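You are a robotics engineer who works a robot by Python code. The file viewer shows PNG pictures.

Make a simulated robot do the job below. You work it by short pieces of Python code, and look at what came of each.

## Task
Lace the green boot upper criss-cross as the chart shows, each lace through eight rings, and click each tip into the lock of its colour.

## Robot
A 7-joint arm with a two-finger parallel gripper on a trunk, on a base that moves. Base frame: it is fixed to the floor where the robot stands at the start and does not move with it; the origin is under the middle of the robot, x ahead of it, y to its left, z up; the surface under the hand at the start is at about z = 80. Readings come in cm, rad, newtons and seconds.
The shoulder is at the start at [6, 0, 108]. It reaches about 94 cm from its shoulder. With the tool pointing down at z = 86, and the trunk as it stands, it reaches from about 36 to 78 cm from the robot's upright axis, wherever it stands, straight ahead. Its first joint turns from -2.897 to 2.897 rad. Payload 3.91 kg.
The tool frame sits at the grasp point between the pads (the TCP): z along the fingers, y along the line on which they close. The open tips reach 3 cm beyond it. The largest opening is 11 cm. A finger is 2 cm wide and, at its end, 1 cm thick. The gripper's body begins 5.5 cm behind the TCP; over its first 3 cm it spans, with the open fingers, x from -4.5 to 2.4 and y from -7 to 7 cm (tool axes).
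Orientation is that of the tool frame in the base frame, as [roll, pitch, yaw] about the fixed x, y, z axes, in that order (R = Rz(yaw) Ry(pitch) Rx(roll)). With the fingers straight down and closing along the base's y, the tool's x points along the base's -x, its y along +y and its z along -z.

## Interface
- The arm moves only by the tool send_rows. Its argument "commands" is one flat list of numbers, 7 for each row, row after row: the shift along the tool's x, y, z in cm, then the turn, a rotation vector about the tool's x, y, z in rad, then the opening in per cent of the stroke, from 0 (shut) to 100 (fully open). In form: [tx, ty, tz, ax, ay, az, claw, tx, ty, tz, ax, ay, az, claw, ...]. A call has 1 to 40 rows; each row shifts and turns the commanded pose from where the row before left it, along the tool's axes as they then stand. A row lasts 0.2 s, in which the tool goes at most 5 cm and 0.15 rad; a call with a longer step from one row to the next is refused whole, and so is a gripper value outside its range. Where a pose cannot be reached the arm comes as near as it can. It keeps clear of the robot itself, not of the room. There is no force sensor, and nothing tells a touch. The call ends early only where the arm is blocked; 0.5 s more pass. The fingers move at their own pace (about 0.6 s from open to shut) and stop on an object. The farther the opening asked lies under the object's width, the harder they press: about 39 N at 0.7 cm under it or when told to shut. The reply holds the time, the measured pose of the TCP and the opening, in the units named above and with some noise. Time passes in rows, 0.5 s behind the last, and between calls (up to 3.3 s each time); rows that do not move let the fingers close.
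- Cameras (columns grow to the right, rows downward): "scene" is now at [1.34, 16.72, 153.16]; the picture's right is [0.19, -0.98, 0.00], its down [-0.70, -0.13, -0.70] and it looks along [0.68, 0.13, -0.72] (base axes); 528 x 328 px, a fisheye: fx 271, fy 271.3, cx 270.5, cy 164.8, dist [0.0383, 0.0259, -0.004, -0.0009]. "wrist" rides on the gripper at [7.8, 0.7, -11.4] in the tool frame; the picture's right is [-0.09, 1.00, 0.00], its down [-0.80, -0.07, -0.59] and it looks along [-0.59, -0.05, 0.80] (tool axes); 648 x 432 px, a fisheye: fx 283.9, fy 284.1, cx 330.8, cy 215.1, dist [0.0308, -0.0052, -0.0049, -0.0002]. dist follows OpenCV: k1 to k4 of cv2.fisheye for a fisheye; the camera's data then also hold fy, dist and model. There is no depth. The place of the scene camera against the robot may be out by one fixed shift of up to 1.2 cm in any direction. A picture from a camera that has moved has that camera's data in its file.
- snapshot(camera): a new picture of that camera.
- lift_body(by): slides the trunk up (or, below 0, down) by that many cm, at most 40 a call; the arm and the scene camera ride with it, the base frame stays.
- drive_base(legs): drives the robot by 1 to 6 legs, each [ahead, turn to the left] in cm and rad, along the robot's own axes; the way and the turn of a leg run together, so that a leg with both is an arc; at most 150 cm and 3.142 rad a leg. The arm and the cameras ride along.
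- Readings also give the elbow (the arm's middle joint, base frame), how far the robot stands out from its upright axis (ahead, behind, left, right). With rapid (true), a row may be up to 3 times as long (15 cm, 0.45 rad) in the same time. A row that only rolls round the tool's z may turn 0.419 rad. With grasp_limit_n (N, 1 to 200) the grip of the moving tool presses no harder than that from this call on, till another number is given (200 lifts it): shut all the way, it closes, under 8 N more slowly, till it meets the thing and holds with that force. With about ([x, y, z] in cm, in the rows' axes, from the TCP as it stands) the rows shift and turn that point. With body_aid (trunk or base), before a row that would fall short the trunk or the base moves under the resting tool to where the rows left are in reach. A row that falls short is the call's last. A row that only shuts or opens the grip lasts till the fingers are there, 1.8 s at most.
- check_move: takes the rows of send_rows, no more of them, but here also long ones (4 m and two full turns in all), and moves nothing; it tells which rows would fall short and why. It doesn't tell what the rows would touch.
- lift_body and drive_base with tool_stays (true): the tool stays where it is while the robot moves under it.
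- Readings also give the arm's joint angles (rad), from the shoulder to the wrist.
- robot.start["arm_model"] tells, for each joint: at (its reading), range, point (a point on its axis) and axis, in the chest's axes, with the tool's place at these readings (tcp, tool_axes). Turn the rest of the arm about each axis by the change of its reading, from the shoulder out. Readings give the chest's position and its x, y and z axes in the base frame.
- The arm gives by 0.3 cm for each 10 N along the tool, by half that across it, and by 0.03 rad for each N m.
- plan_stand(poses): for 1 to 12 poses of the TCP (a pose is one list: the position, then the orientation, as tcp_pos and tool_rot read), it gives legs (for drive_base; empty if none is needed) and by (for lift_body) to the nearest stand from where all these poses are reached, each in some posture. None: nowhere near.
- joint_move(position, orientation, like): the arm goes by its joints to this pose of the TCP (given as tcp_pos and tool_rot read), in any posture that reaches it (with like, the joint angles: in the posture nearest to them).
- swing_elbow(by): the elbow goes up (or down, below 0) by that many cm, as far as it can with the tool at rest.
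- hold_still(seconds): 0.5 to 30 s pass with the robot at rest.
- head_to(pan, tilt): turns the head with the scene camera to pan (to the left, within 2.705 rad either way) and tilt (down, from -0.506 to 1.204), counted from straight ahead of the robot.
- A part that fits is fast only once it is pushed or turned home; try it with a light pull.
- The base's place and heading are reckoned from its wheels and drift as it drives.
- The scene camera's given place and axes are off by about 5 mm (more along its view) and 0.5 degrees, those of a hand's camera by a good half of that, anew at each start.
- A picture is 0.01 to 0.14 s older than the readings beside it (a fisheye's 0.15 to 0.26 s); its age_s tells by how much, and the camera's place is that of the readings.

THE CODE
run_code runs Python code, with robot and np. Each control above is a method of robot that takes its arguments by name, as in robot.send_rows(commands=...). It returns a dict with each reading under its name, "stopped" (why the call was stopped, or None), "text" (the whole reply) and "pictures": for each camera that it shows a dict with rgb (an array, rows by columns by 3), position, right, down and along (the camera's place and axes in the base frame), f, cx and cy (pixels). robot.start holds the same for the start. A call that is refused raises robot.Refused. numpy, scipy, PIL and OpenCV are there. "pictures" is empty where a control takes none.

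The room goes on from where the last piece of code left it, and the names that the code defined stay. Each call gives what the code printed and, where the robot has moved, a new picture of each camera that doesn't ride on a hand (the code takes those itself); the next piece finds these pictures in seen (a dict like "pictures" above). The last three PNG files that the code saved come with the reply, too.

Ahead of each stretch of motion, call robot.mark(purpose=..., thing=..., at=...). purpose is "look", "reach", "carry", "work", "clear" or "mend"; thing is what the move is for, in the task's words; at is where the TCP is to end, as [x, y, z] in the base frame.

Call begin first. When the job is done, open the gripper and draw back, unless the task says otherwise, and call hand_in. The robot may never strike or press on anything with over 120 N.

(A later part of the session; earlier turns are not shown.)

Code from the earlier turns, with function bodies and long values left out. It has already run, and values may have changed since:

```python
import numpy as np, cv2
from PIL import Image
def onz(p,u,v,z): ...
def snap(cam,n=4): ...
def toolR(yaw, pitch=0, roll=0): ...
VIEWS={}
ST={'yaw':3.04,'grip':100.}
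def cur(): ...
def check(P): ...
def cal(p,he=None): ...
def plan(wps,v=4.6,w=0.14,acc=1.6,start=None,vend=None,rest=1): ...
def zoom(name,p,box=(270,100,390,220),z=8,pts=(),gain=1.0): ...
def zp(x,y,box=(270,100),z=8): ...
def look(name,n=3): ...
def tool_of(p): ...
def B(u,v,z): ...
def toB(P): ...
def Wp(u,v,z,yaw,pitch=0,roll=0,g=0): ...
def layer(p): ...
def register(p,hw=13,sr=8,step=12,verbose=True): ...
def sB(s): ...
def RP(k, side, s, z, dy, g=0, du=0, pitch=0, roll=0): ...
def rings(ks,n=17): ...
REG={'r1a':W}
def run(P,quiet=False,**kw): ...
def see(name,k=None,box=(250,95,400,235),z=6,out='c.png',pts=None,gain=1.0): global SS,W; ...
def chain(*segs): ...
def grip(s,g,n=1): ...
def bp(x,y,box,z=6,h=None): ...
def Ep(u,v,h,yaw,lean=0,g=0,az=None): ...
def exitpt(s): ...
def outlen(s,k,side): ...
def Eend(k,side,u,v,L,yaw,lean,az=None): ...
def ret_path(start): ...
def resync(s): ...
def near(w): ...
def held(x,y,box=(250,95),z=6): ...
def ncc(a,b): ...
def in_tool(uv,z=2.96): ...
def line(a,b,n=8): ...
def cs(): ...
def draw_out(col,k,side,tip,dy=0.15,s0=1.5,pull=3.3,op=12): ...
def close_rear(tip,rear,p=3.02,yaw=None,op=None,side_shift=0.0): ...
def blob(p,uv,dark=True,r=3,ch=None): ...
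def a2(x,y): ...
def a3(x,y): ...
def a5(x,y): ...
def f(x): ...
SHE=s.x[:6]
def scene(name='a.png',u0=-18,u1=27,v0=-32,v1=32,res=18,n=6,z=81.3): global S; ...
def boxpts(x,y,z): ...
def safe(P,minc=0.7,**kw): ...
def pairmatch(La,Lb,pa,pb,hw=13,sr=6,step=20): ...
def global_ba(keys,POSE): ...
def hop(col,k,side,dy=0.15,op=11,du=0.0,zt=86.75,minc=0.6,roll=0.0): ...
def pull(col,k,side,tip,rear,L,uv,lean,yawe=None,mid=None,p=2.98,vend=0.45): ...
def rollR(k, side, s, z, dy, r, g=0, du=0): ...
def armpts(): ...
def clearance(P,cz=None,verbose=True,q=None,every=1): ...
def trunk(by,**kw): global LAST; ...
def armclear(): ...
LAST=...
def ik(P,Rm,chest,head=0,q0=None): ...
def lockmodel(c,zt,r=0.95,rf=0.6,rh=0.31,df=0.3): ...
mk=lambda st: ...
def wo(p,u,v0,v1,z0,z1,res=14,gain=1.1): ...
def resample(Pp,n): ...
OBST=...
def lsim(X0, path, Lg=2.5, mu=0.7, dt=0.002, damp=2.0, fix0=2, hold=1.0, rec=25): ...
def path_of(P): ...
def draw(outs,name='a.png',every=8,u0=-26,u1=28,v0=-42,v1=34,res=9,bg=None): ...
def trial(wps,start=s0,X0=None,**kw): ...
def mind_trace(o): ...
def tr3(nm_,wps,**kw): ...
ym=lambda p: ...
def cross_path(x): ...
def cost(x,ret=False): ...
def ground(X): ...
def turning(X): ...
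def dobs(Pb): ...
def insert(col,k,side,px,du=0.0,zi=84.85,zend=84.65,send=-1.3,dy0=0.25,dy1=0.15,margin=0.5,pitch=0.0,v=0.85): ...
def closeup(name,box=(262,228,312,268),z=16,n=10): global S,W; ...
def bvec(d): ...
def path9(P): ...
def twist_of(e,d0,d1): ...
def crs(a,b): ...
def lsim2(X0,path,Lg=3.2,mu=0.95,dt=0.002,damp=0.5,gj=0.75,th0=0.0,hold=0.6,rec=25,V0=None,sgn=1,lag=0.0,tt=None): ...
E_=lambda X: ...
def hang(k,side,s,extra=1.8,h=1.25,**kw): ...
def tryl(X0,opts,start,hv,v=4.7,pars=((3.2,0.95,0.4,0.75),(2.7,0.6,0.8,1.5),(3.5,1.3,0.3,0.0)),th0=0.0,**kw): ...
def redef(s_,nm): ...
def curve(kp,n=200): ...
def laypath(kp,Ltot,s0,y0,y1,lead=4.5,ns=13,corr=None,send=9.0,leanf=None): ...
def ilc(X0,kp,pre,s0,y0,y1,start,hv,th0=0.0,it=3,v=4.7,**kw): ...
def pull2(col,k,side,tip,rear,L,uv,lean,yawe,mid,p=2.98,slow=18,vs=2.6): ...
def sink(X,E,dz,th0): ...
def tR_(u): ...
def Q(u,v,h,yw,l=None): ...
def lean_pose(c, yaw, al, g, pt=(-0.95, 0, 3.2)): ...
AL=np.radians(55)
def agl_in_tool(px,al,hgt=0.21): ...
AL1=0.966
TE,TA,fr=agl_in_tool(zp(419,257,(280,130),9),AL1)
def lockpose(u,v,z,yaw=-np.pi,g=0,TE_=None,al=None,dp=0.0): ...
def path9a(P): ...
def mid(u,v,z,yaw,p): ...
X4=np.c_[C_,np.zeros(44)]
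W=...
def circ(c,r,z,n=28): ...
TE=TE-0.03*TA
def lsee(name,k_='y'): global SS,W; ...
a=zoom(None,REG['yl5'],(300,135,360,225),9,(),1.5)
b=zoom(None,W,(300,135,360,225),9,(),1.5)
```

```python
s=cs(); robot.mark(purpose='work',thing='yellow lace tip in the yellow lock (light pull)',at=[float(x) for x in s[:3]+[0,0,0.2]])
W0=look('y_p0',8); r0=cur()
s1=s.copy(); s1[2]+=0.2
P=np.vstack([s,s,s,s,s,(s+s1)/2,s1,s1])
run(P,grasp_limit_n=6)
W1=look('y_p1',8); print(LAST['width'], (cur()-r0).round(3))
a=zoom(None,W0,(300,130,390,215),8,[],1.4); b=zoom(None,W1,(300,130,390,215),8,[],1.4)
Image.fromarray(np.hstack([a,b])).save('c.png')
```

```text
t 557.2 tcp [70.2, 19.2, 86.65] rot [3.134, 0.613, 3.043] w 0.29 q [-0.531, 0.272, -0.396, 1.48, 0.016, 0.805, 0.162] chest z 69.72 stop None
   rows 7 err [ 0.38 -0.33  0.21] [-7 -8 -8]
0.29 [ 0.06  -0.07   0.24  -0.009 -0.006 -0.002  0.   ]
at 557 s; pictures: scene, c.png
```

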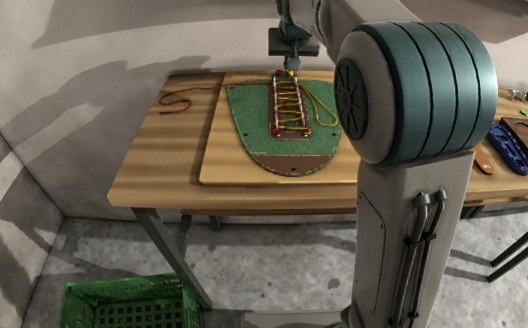

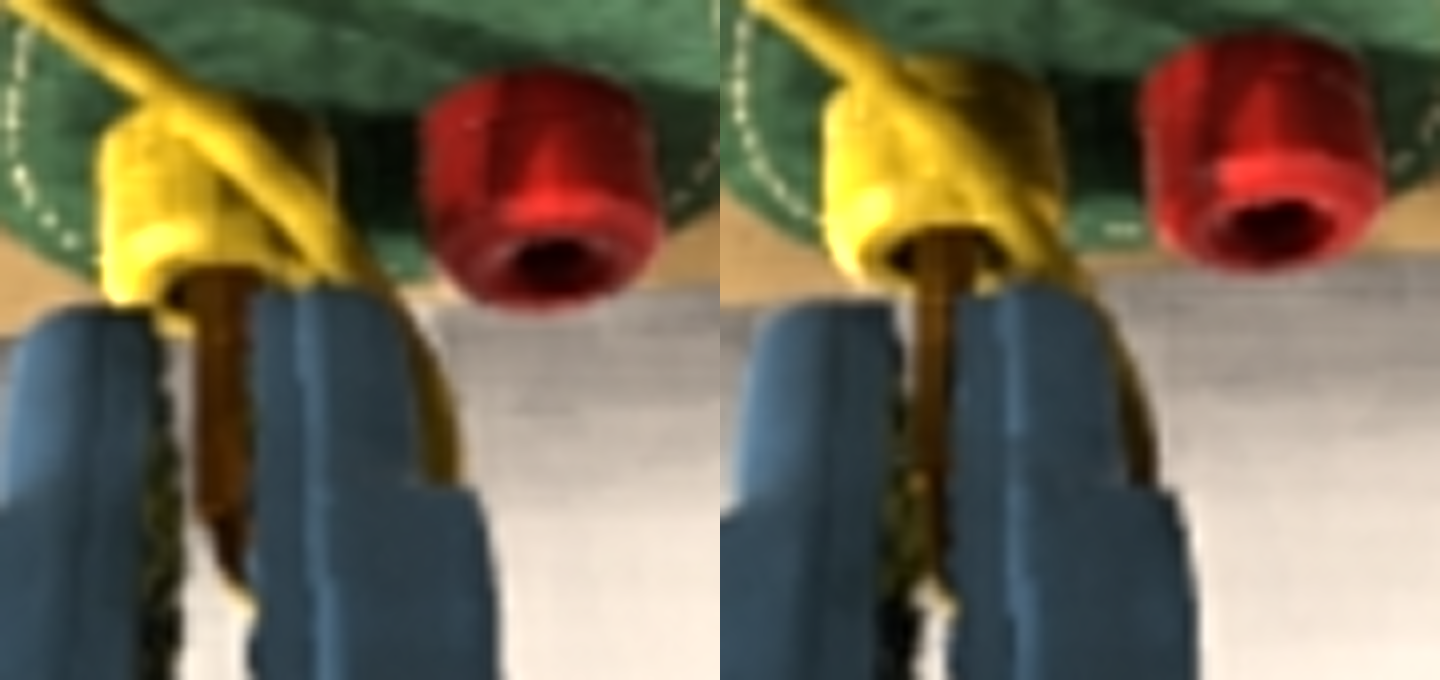

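```python
W2=look('y_p2',20); print(LAST['width'])
def br(p,box=(315,150,345,212),z=16):
    im=np.clip(p['rgb'][box[1]:box[3],box[0]:box[2]].astype(np.float32)/255,0,1)**0.55
    return np.clip(cv2.resize(im,None,fx=z,fy=z,interpolation=cv2.INTER_CUBIC)*300,0,255).astype(np.uint8)
print([k for k in VIEWS][-14:])
Image.fromarray(np.hstack([br(W0),br(W2)])).save('c.png')
S=cal(snap('scene',16),SHE); zoom('a.png',S,(272,50,312,90),22,(),1.3);
```

```text
0.29
['yellow8c', 'y8e', 'yl0', 'yl1', 'yl2', 'yl3', 'yl4', 'yl5', 'yl6', 'y_chk', 'e.png', 'y_p0', 'y_p1', 'y_p2']
at 557 s; pictures: c.png, a.png
```

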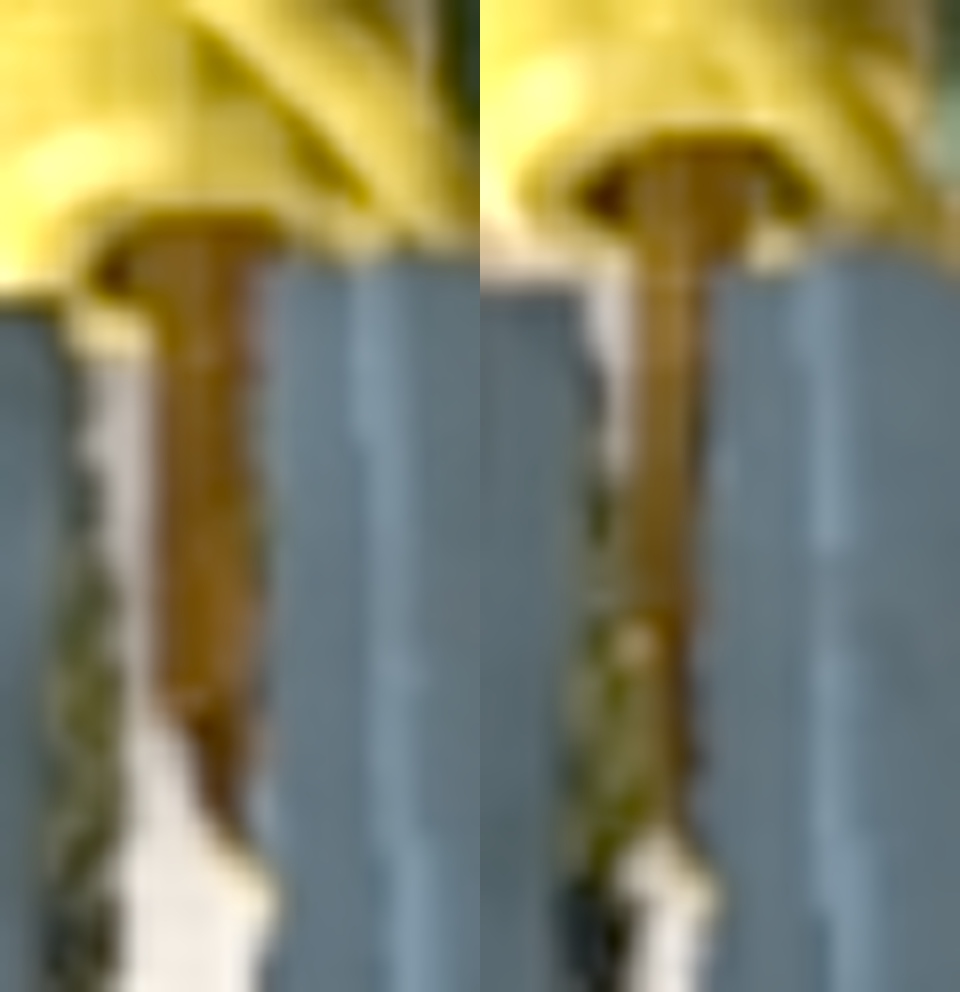

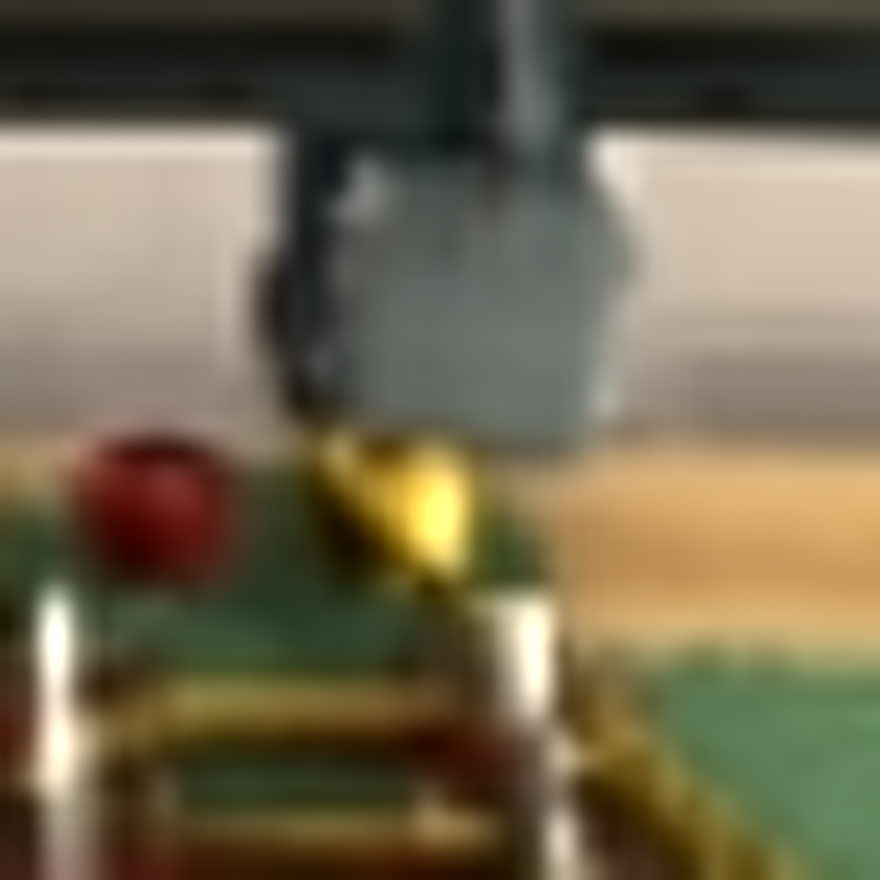

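```python
s=cs(); robot.mark(purpose='work',thing='yellow lace tip in the yellow lock (light pull)',at=[float(x) for x in s[:3]+[0,0,0.3]])
r0=cur(); s1=s.copy(); s1[2]+=0.3
run(np.vstack([s,s+(s1-s)/3,s+2*(s1-s)/3,s1,s1]))
W3=look('y_p3',20); print(LAST['width'], (cur()-r0).round(3))
bx=(315,140,345,212)
Image.fromarray(np.hstack([br(W0,bx,14),br(W2,bx,14),br(W3,bx,14)])).save('c.png')
```

```text
t 558.1 tcp [70.13, 19.34, 86.64] rot [3.137, 0.604, 3.043] w 0.29 q [-0.531, 0.274, -0.394, 1.471, 0.016, 0.817, 0.162] chest z 69.71 stop None
   rows 4 err [ 0.31 -0.19 -0.1 ] [-7  1 -5]
0.29 [-0.07   0.14  -0.01   0.     0.009  0.003  0.   ]
at 558 s; pictures: scene, c.png
```

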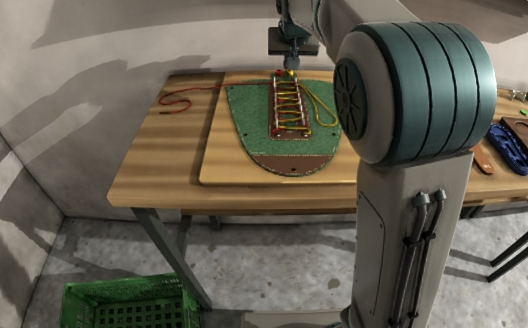

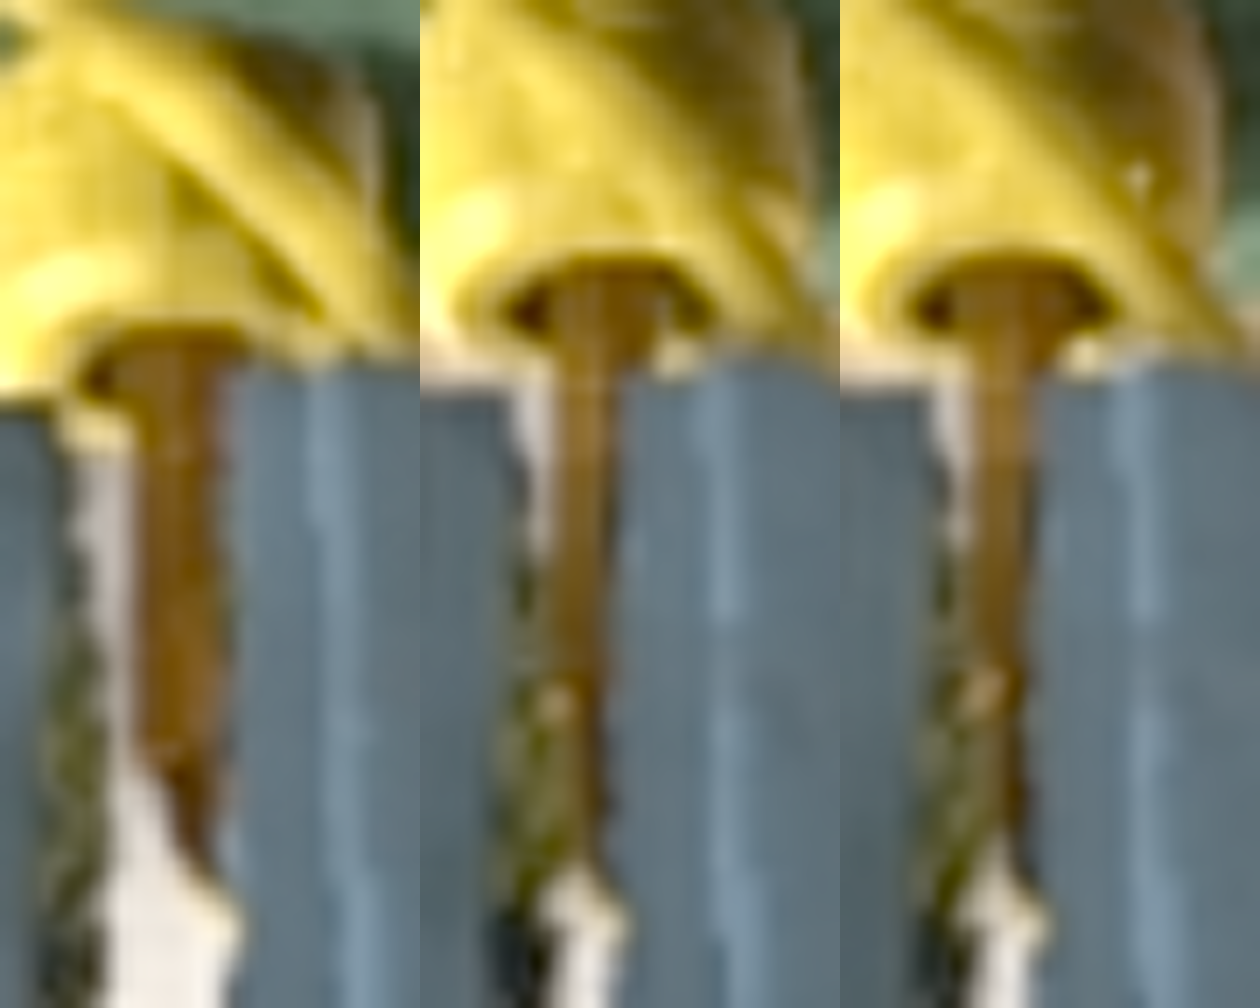

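```python
s=cs(); R=toolR(*s[3:6]); print(sB(s))
s_open=np.r_[s[:2],s[2]-0.1,s[3:6],11]
w1=np.r_[s[:3]-3.2*R[:,2],s[3:6],12]
YR=-1.5*np.pi
hv=lean_pose((7.5,26.9,81.4),YR,AL,15); print(sB(hv))
for wps in ([w1,Wp(11,3,90,-np.pi-0.25,-0.5,0,15),Wp(3.5,11.5,88.5,-np.pi-0.85,0.0,0,15),Wp(5.5,20.5,86,-np.pi-1.38,0.65,0,15),hv],
            [w1,Wp(12,3,89.3,-np.pi-0.25,-0.5,0,15),Wp(5.5,12,88,-np.pi-0.85,0.0,0,15),Wp(6,20.5,85.8,-np.pi-1.38,0.65,0,15),hv],
            [w1,Wp(13,4,89,-np.pi-0.25,-0.5,0,15),Wp(8,13,86.5,-np.pi-0.85,0.0,0,15),Wp(7,20.5,85.3,-np.pi-1.38,0.65,0,15),hv]):
    P=plan(wps,start=s_open); print(len(P)); check(P); clearance(P)
```

```text
[19.689 -1.348 86.739 -3.142 -0.605  0.     0.   ]
[ 7.5   24.824 84.014 -4.712  0.96   0.    15.   ]
22
every row is in reach
  clearance (4.0, 13, 'hand', 4.0, 'arm', 4.0, 'ikerr', 0.0, [4.0, 16.0, 87.4]) table 9.7
22
every row is in reach
  clearance (3.02, 12, 'hand', 3.02, 'arm', 3.02, 'ikerr', 0.0, [5.4, 15.0, 87.4]) table 9.5
22
every row is in reach
  clearance (2.47, 11, 'hand', 2.47, 'arm', 2.47, 'ikerr', 0.0, [7.8, 14.5, 86.2]) table 8.5
at 558 s; pictures: scene
```

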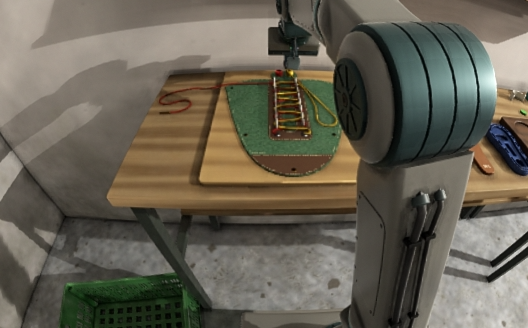

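```python
s=cs(); R=toolR(*s[3:6])
w1=np.r_[s[:3]-3.6*R[:,2],s[3:6],12]
robot.mark(purpose='clear',thing='yellow lace tip in the yellow lock',at=[float(x) for x in w1[:3]])
s_open=np.r_[s[:6],11]
P=chain(grip(s,11,2),plan([w1],start=s_open,v=2.0,acc=1.2,rest=0))
safe(P,1.0,grasp_limit_n=30)
W=register(look('y_out',8)); print(sB(tool_of(W)),LAST['width'])
zoom('c.png',W,(240,90,440,240),6,[],1.3)
S=cal(snap('scene',10),SHE); zoom('a.png',S,(240,50,350,140),10,(),1.3);
```

```text
every row is in reach
  clearance (4.81, 6, 'hand', 4.81, 'arm', 4.81, 'ikerr', 0.0, [17.6, -1.3, 89.7]) table 10.9
t 560.0 tcp [68.2, 19.54, 89.91] rot [3.137, 0.614, 3.044] w 1.19 q [-0.557, 0.211, -0.398, 1.464, -0.024, 0.876, 0.19] chest z 69.71 stop None
   rows 6 err [ 0.42 -0.18  0.21] [-6 -9 -5]
  reg n 77 shift [-0.37  0.12 -0.11] rot [ 0.2 -0.6  0.6] px 0.09
[17.733 -1.435 89.762 -3.149 -0.612 -0.005 12.   ] 1.19
at 560 s; pictures: scene, c.png, a.png
```

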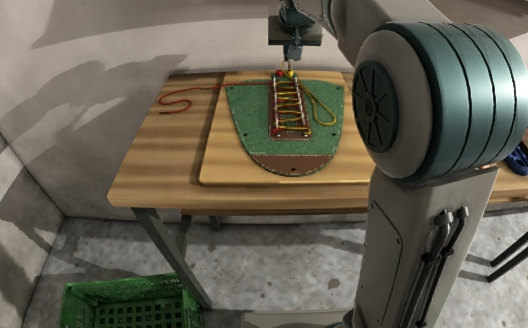

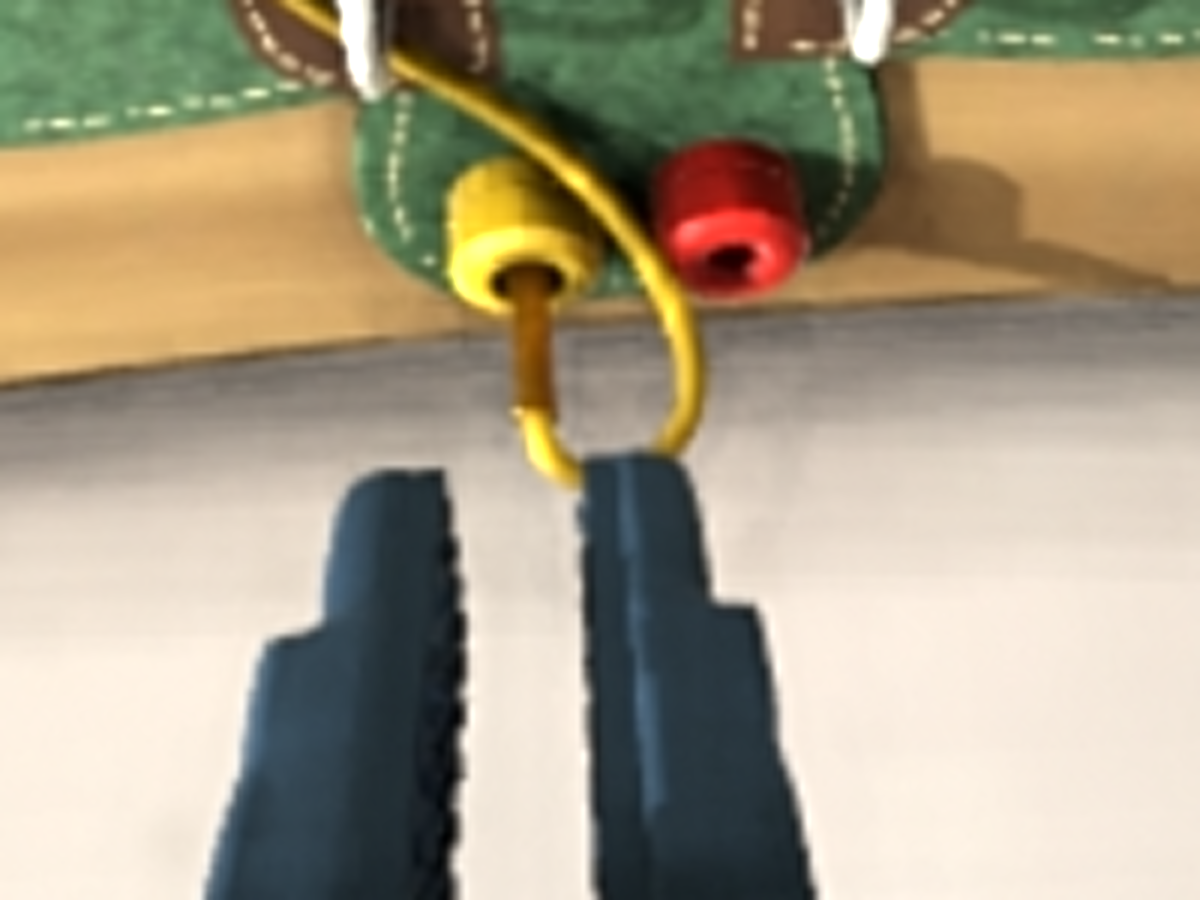

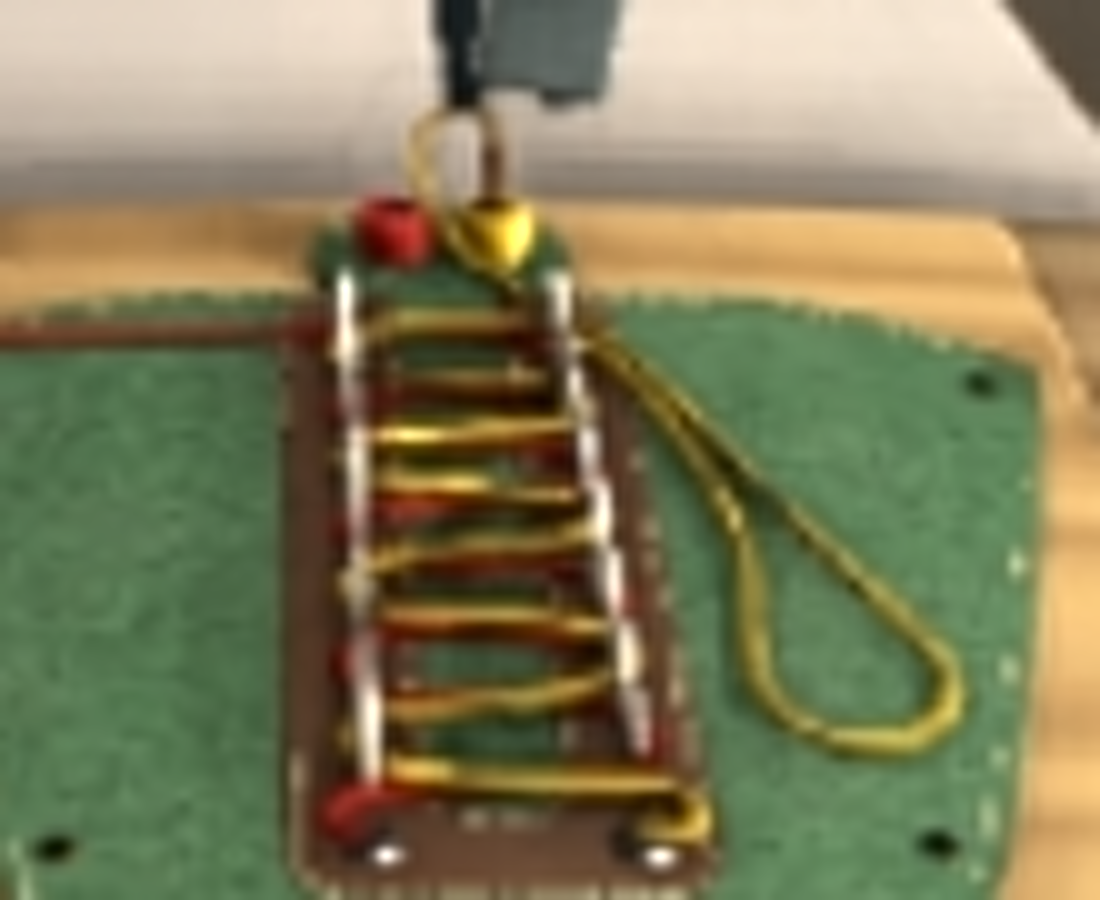

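```python
resync(tool_of(W)); s=cs()
hv=lean_pose((7.5,26.7,81.4),YR,AL,15)
wps=[Wp(11.5,3.5,89.6,-np.pi-0.27,-0.48,0,15),Wp(5.0,12,88.3,-np.pi-0.85,0.0,0,15),Wp(5.9,20.5,85.9,-np.pi-1.38,0.65,0,15),hv]
P=plan(wps,start=s)
robot.mark(purpose='reach',thing='red lace tip',at=[float(x) for x in hv[:3]])
safe(P,2.0)
W=look('rl0',8); print(sB(cur()),LAST['width'])
zoom('c.png',W,(250,70,420,230),6,[B(7.5,29.15,80.23),B(7.5,26.4,80.23)],1.3)
Image.fromarray(cv2.resize(np.clip(W['rgb'],0,255).astype(np.uint8),None,fx=2,fy=2,interpolation=cv2.INTER_CUBIC)).save('b.png')
```

```text
every row is in reach
  clearance (3.23, 12, 'hand', 3.23, 'arm', 3.23, 'ikerr', 0.0, [5.1, 16.3, 87.3]) table 9.6
t 564.3 tcp [60.1, 46.33, 84.12] rot [-3.135, -0.957, 1.479] w 1.6 q [-0.637, 0.356, -0.304, 1.571, 1.145, 1.145, 1.45] chest z 69.64 stop None
   rows 20 err [ 0.03 -0.18  0.11] [ 0 -3  7]
[ 7.546 24.447 84.12  -4.712  0.957  0.007 15.   ] 1.6
at 564 s; pictures: scene, c.png, b.png
```

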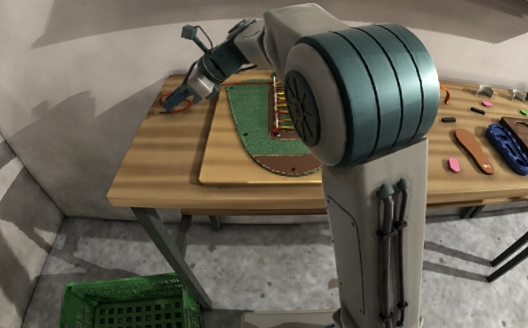

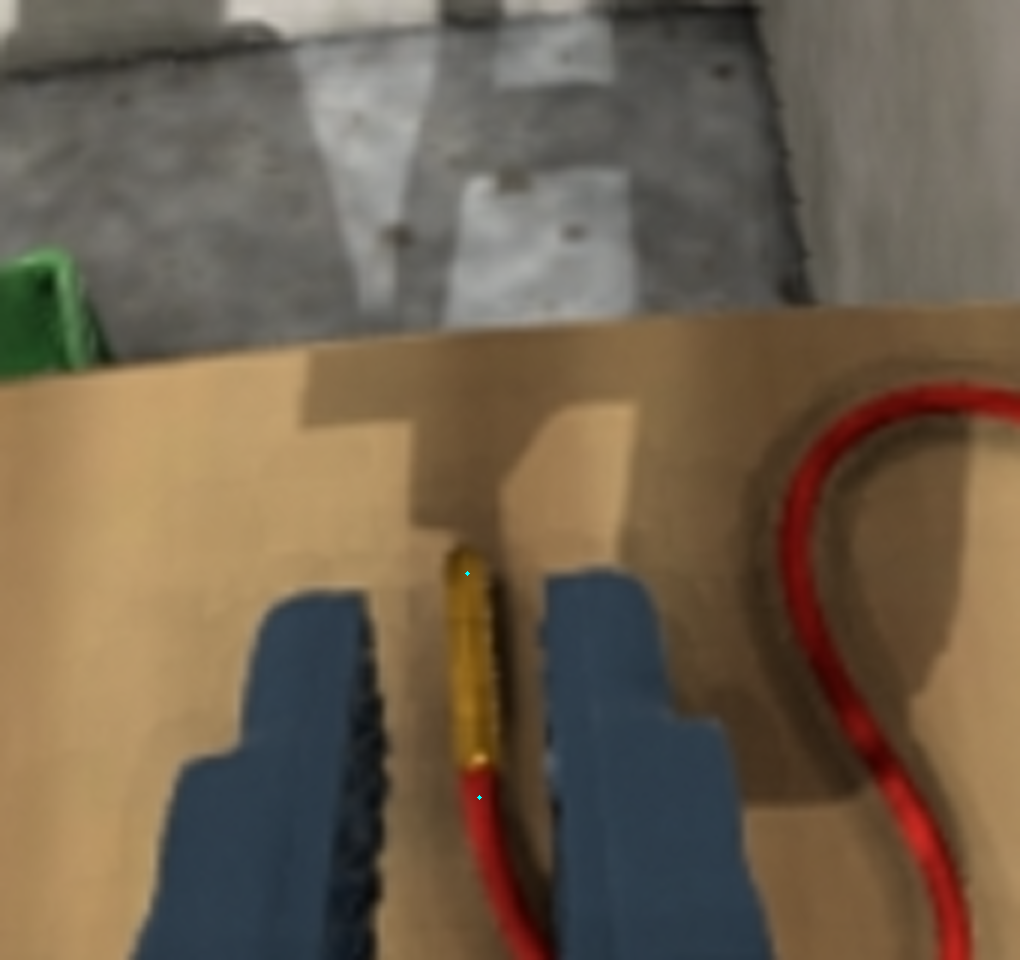

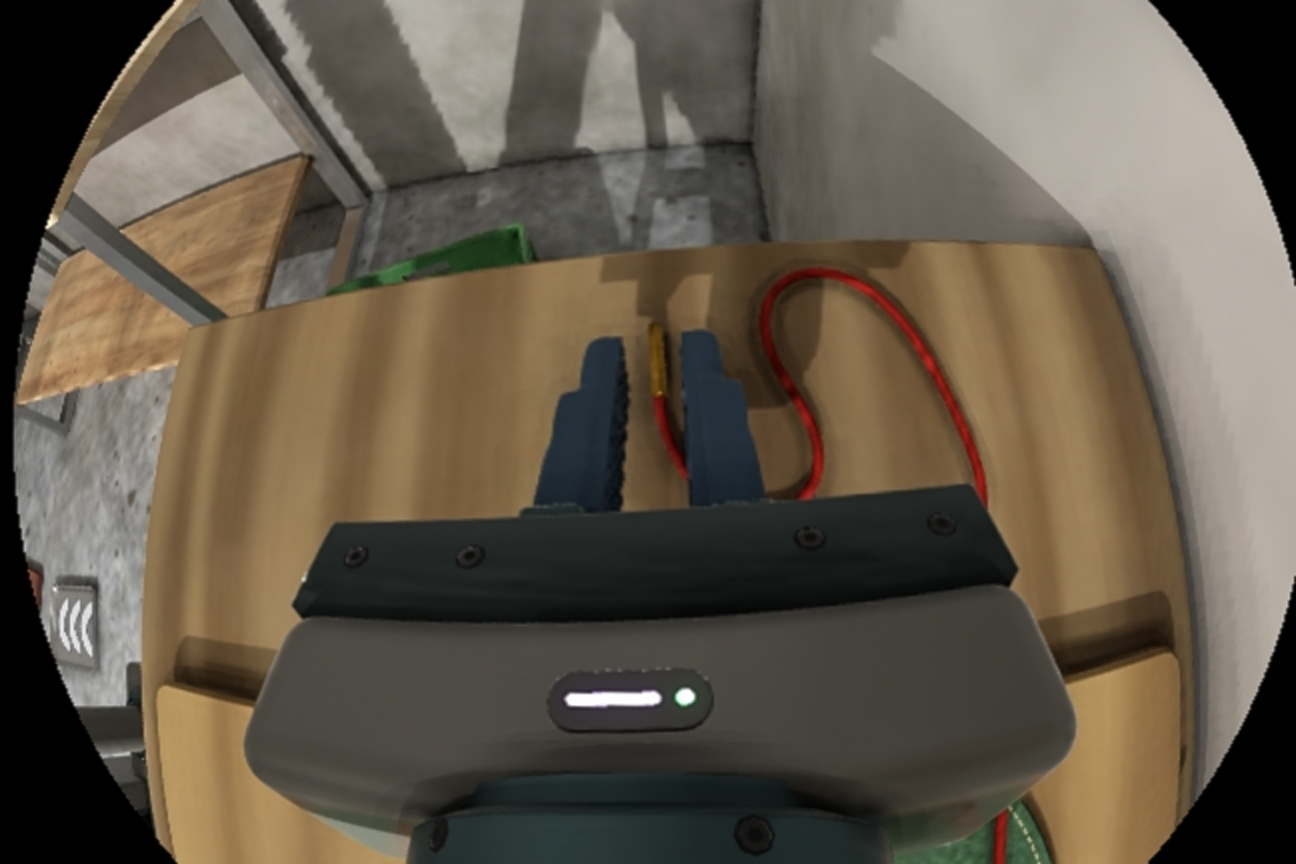

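```python
tip=toB(onz(W,*zp(463,545,(250,70),6),80.23)); rear=toB(onz(W,*zp(478,770,(250,70),6),80.23))
print(tip.round(2),rear.round(2),np.linalg.norm(tip-rear).round(2),np.arctan2(*(tip-rear)[[1,0]]).round(3))
tW=tool_of(W); print('tool by picture',sB(tW),'cmd',sB(cs()))
# edges of the aglet, row by row
im=W['rgb']; 
for y in range(163,198,4):
    row=im[y,318:340]; sc=(row[:,0]-row[:,2])/(row.sum(1)+1); w=np.clip(sc-np.median(sc)-0.03,0,None); x=318+(w*np.arange(22)).sum()/w.sum()
    print(y,round(x,2),toB(onz(W,x,y,80.23)).round(2))
Y0=cal(VIEWS['yl0']); print('yl0 tool',sB(tool_of(Y0)))
```

```text
[ 7.47 29.52 80.23] [ 7.51 26.72 80.23] 2.8 1.584
tool by picture [ 7.515 24.556 83.981 -4.715  0.956  0.007 15.   ] cmd [ 7.5   24.624 84.014 -4.712  0.96  -0.    15.   ]
163 326.96 [ 7.47 29.31 80.23]
167 327.72 [ 7.51 28.99 80.23]
171 328.43 [ 7.54 28.68 80.23]
175 329.13 [ 7.58 28.38 80.23]
179 328.95 [ 7.55 28.08 80.23]
183 329.52 [ 7.58 27.78 80.23]
187 329.78 [ 7.58 27.49 80.23]
191 329.39 [ 7.54 27.21 80.23]
195 329.69 [ 7.54 26.92 80.23]
yl0 tool [ -3.953 -24.202  84.168  -7.8     0.958  -0.003  15.   ]
at 564 s; pictures: none, as the robot has not moved
```

```python
resync(tW); s=cs()
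gp=lean_pose((7.51,27.2,79.95),YR+0.01,AL,13)
robot.mark(purpose='reach',thing='red lace tip',at=[float(x) for x in gp[:3]])
P=plan([gp],start=s,v=1.2,acc=0.6,rest=1)
P=chain(P,grip(gp,0,2))
run(P,grasp_limit_n=30)
W=look('rl1',12); print(sB(cur()),LAST['width'])
Y1=cal(VIEWS['yl1'])
Image.fromarray(np.hstack([zoom(None,W,(300,130,360,220),10,[],1.3),zoom(None,Y1,(300,130,360,220),10,[],1.3)])).save('c.png')
```

```text
t 566.2 tcp [60.13, 46.97, 82.54] rot [-3.14, -0.957, 1.488] w 0.4 q [-0.634, 0.374, -0.291, 1.587, 1.162, 1.129, 1.414] chest z 69.64 stop None
   rows 6 err [-0.02 -0.04 -0.02] [-1 -3  2]
[ 7.517 25.087 82.54  -4.703  0.957  0.002  0.   ] 0.4
at 566 s; pictures: scene, c.png
```

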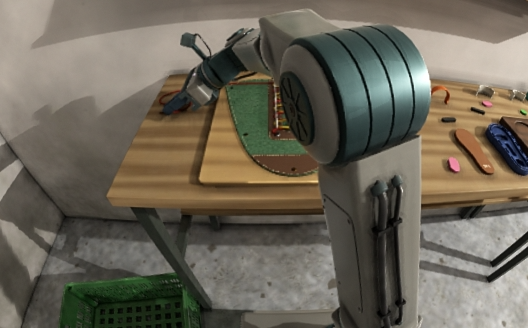

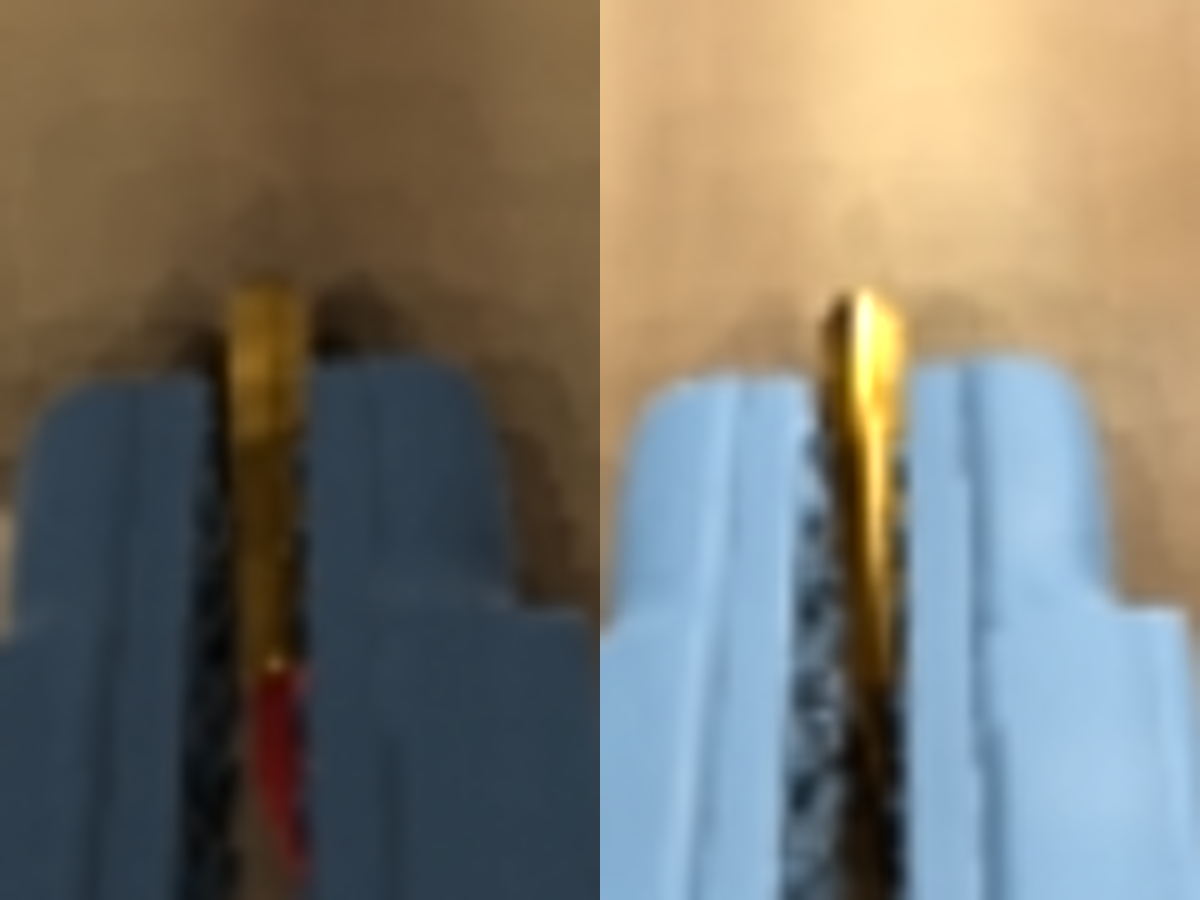

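```python
TEy,TAy,AL1y=TE.copy(),TA.copy(),AL1
print('yellow by same pick',agl_in_tool(zp(262,288,(300,130),10),0.966))
AL1=0.957
TE,TA,fr=agl_in_tool(zp(267,275,(300,130),10),AL1); print(TE,TA,fr)
W0r=cal(VIEWS['rl0'])
pts=[(1000,810),(985,490),(960,400),(920,335),(870,288),(820,272),(778,290),(766,330),(785,385),(812,430),(818,470),(803,498),(686,472),(668,440),(659,400)]
KP=[toB(onz(W0r,(x+.5)/2-.5,(y+.5)/2-.5,80.2))[:2].round(1) for x,y in pts]; print(np.array(KP).tolist())
print({k:(np.round(v[0].mean(0),1),v[1]) for k,v in OBST.items()})
print(X4.shape if hasattr(X4,'shape') else type(X4))
```

```text
yellow by same pick (array([ 0.537, -0.006,  4.982]), array([0.569, 0.   , 0.823]), np.float64(2.3114355087356784))
[0.601 0.031 5.036] [0.576 0.    0.817] 2.394334043704858
[[17.7, 12.0], [18.1, 22.7], [17.8, 25.9], [16.8, 28.4], [15.3, 30.4], [13.6, 31.2], [11.9, 30.5], [11.3, 28.9], [11.7, 26.8], [12.4, 25.2], [12.4, 23.9], [11.8, 23.0], [8.2, 24.1], [7.7, 25.2], [7.5, 26.6]]
{'strap': (array([ 14.1, -22.4,  82.7]), 0.1), 'green': (array([ 10.8, -33.5,  80.3]), 1.25), 'pink': (array([ -9.4, -32.7,  80.3]), 1.3), 'red': (array([12. , 20.8, 80.6]), 0.3)}
(44, 3)
at 566 s; pictures: none, as the robot has not moved
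```

```python
kp=[(17.5,2.6),(17.5,4.5)]+[tuple(k) for k in KP[:12]]+[(10.4,22.4),(9.0,23.0),(8.2,24.1),(7.7,25.2),(7.5,26.7),(7.5,27.9)]
C_,L_=curve(kp,44); print(L_)
X0=np.c_[C_,np.zeros(44)]; X0[:,2]=ground(X0)
OBST_old=dict(OBST); OBST.clear()
OBST.update({'L8':(np.array([[18.3,2.6,82.0],[17.5,2.6,82.7]]),0.1),'Lrings':(np.array([[u,2.6,82.5] for u in np.arange(0,15.1,1.25)]),0.1),'lock':(np.array([[22.1,1.26,82.2]]),0.3),'yagl':(np.array([[22.1,-1.34,83],[22.1,-1.34,84.2]]),0.2)})
s=cs(); pi=np.pi; PB=AL1-pi/2
hov=lockpose(22.0,1.4,83.5)
cands={'A':[mid(7.0,28.8,82.5,YR+0.02,.88),mid(3.5,24,85,-pi-1.1,.3),mid(8,18,85,-pi-0.5,-.3),mid(16,12,85,-pi-0.14,-.57),mid(21.4,6,84.2,-pi,PB),hov],
       'B':[mid(7.0,28.5,82.3,YR+0.02,.85),mid(5.5,22,84,-pi-1.0,.25),mid(11,15,84.5,-pi-0.4,-.35),mid(18.5,8.5,84.6,-pi-0.08,-.58),mid(21.6,4,84,-pi,PB),hov],
       'C':[mid(7.5,28.8,82,YR+0.05,.85),mid(8,24,83.2,-pi-0.9,.2),mid(14,18,84,-pi-0.35,-.4),mid(20.5,11,84.5,-pi-0.05,-.6),mid(22,5,84,-pi,PB),hov]}
outs=[];PP={}
for k,w in cands.items():
    P=plan(w,start=s,v=3.6,w=0.13,acc=1.2,vend=0.6); PP[k]=P; print(k,len(P)); check(P); clearance(P)
    o,md,th=lsim2(X0,path9a(P),mu=0.43); print(md,th[[0,-1]].round(2)); outs.append(o)
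    print(o[-1][-14:].round(1).tolist())
S=cal(snap('scene',4),SHE)
draw(outs,'a.png',every=8,u0=-5,u1=28,v0=-8,v1=36,res=14)
```

```text
48.8271283450864
A 27
every row is in reach
  clearance (2.56, 8, 'hand', 2.56, 'arm', 2.56, 'ikerr', 0.0, [4.4, 22.2, 89.6]) table 8.4
{'L8': 0.8, 'Lrings': 2.5, 'lock': 2.6, 'yagl': 2.6} [3.14 4.76]
[[17.6, 12.6, 81.3], [18.1, 11.5, 81.3], [18.6, 10.5, 81.4], [19.1, 9.5, 81.7], [19.5, 8.6, 82.1], [20.0, 7.6, 82.6], [20.4, 6.8, 83.2], [20.7, 6.0, 84.0], [21.0, 5.2, 84.7], [21.3, 4.4, 85.5], [21.6, 3.5, 86.2], [21.8, 2.5, 86.6], [22.0, 1.4, 86.4], [22.0, 1.4, 85.2]]
B 26
every row is in reach
  clearance (1.03, 9, 'hand', 1.03, 'arm', 1.03, 'ikerr', 0.0, [6.5, 20.3, 88.8]) table 7.5
{'L8': 0.8, 'Lrings': 2.5, 'lock': 2.6, 'yagl': 2.6} [3.14 4.77]
[[17.5, 12.5, 81.3], [18.0, 11.5, 81.3], [18.5, 10.5, 81.4], [19.0, 9.5, 81.6], [19.5, 8.5, 82.0], [19.9, 7.6, 82.6], [20.3, 6.8, 83.2], [20.7, 6.0, 83.9], [21.0, 5.2, 84.7], [21.3, 4.4, 85.4], [21.5, 3.5, 86.1], [21.8, 2.5, 86.6], [22.0, 1.4, 86.4], [22.0, 1.4, 85.2]]
C 27
every row is in reach
  clearance (-0.17, 10, 'hand', -0.17, 'arm', -0.17, 'ikerr', 0.0, [9.1, 22.6, 88.1]) table 4.6
{'L8': 0.8, 'Lrings': 2.5, 'lock': 2.6, 'yagl': 2.6} [3.14 4.73]
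[[18.0, 12.7, 81.3], [18.5, 11.7, 81.3], [18.9, 10.6, 81.4], [19.4, 9.6, 81.6], [19.8, 8.6, 82.0], [20.2, 7.7, 82.6], [20.6, 6.8, 83.2], [20.9, 6.0, 83.9], [21.2, 5.2, 84.7], [21.4, 4.4, 85.5], [21.6, 3.5, 86.2], [21.8, 2.5, 86.6], [22.0, 1.4, 86.4], [22.0, 1.4, 85.2]]
at 566 s; pictures: scene, a.png
```

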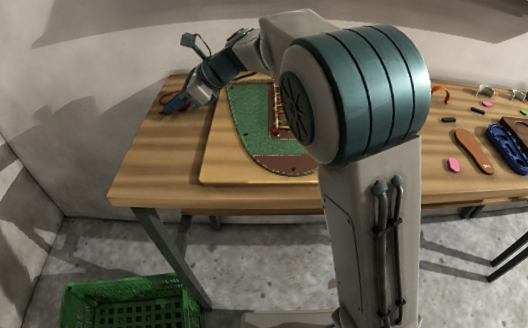

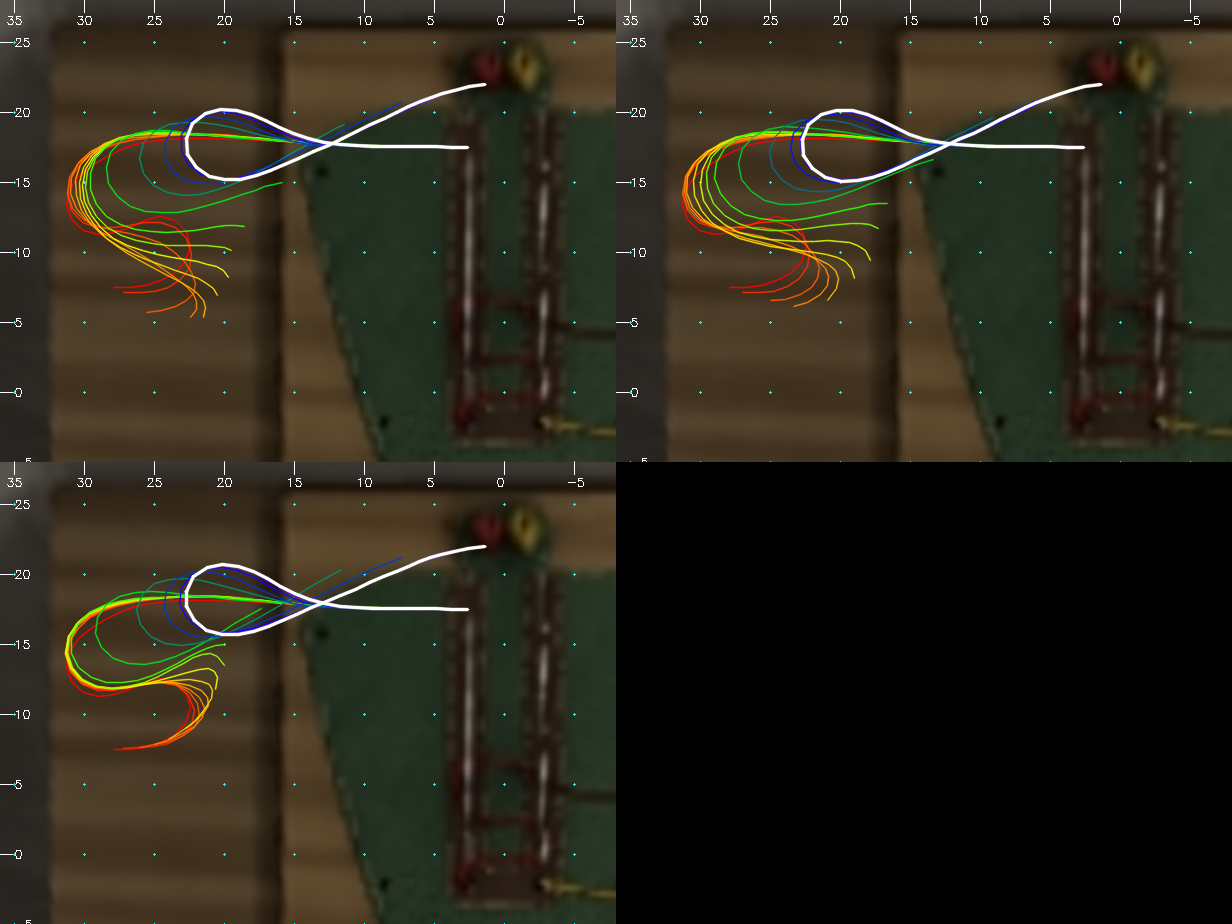

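```python
P=PP['A']
robot.mark(purpose='carry',thing='red lace tip to the red lock',at=[float(x) for x in P[-1][:3]])
safe(P,2.0)
e=lsee('rl2','r')
Image.fromarray(cv2.resize(np.clip(W['rgb'],0,255).astype(np.uint8),None,fx=2,fy=2,interpolation=cv2.INTER_CUBIC)).save('b.png')
S=cal(snap('scene',10),SHE); zoom('a.png',S,(170,50,350,140),7,(),1.3);
```

```text
every row is in reach
  clearance (2.56, 8, 'hand', 2.56, 'arm', 2.56, 'ikerr', 0.0, [4.4, 22.2, 89.6]) table 8.4
t 571.5 tcp [70.1, 22.18, 88.02] rot [-3.14, 0.613, 3.052] w 0.4 q [-0.572, 0.278, -0.375, 1.431, -0.038, 0.852, 0.241] chest z 69.68 stop None
   rows 26 err [ 0.13 -0.06  0.06] [2 1 2]
  reg n 61 shift [-0.4   0.08 -0.03] rot [ 0.6 -1.6 -0.1] px 0.1
tool [19.354  1.459 87.943 -3.141 -0.613  0.     0.   ] w 0.4 tip end [21.76  1.49 83.48] cmd [22.   1.4 83.5] read [22.13  1.35 83.55]
at 572 s; pictures: scene, c.png, b.png, a.png
```

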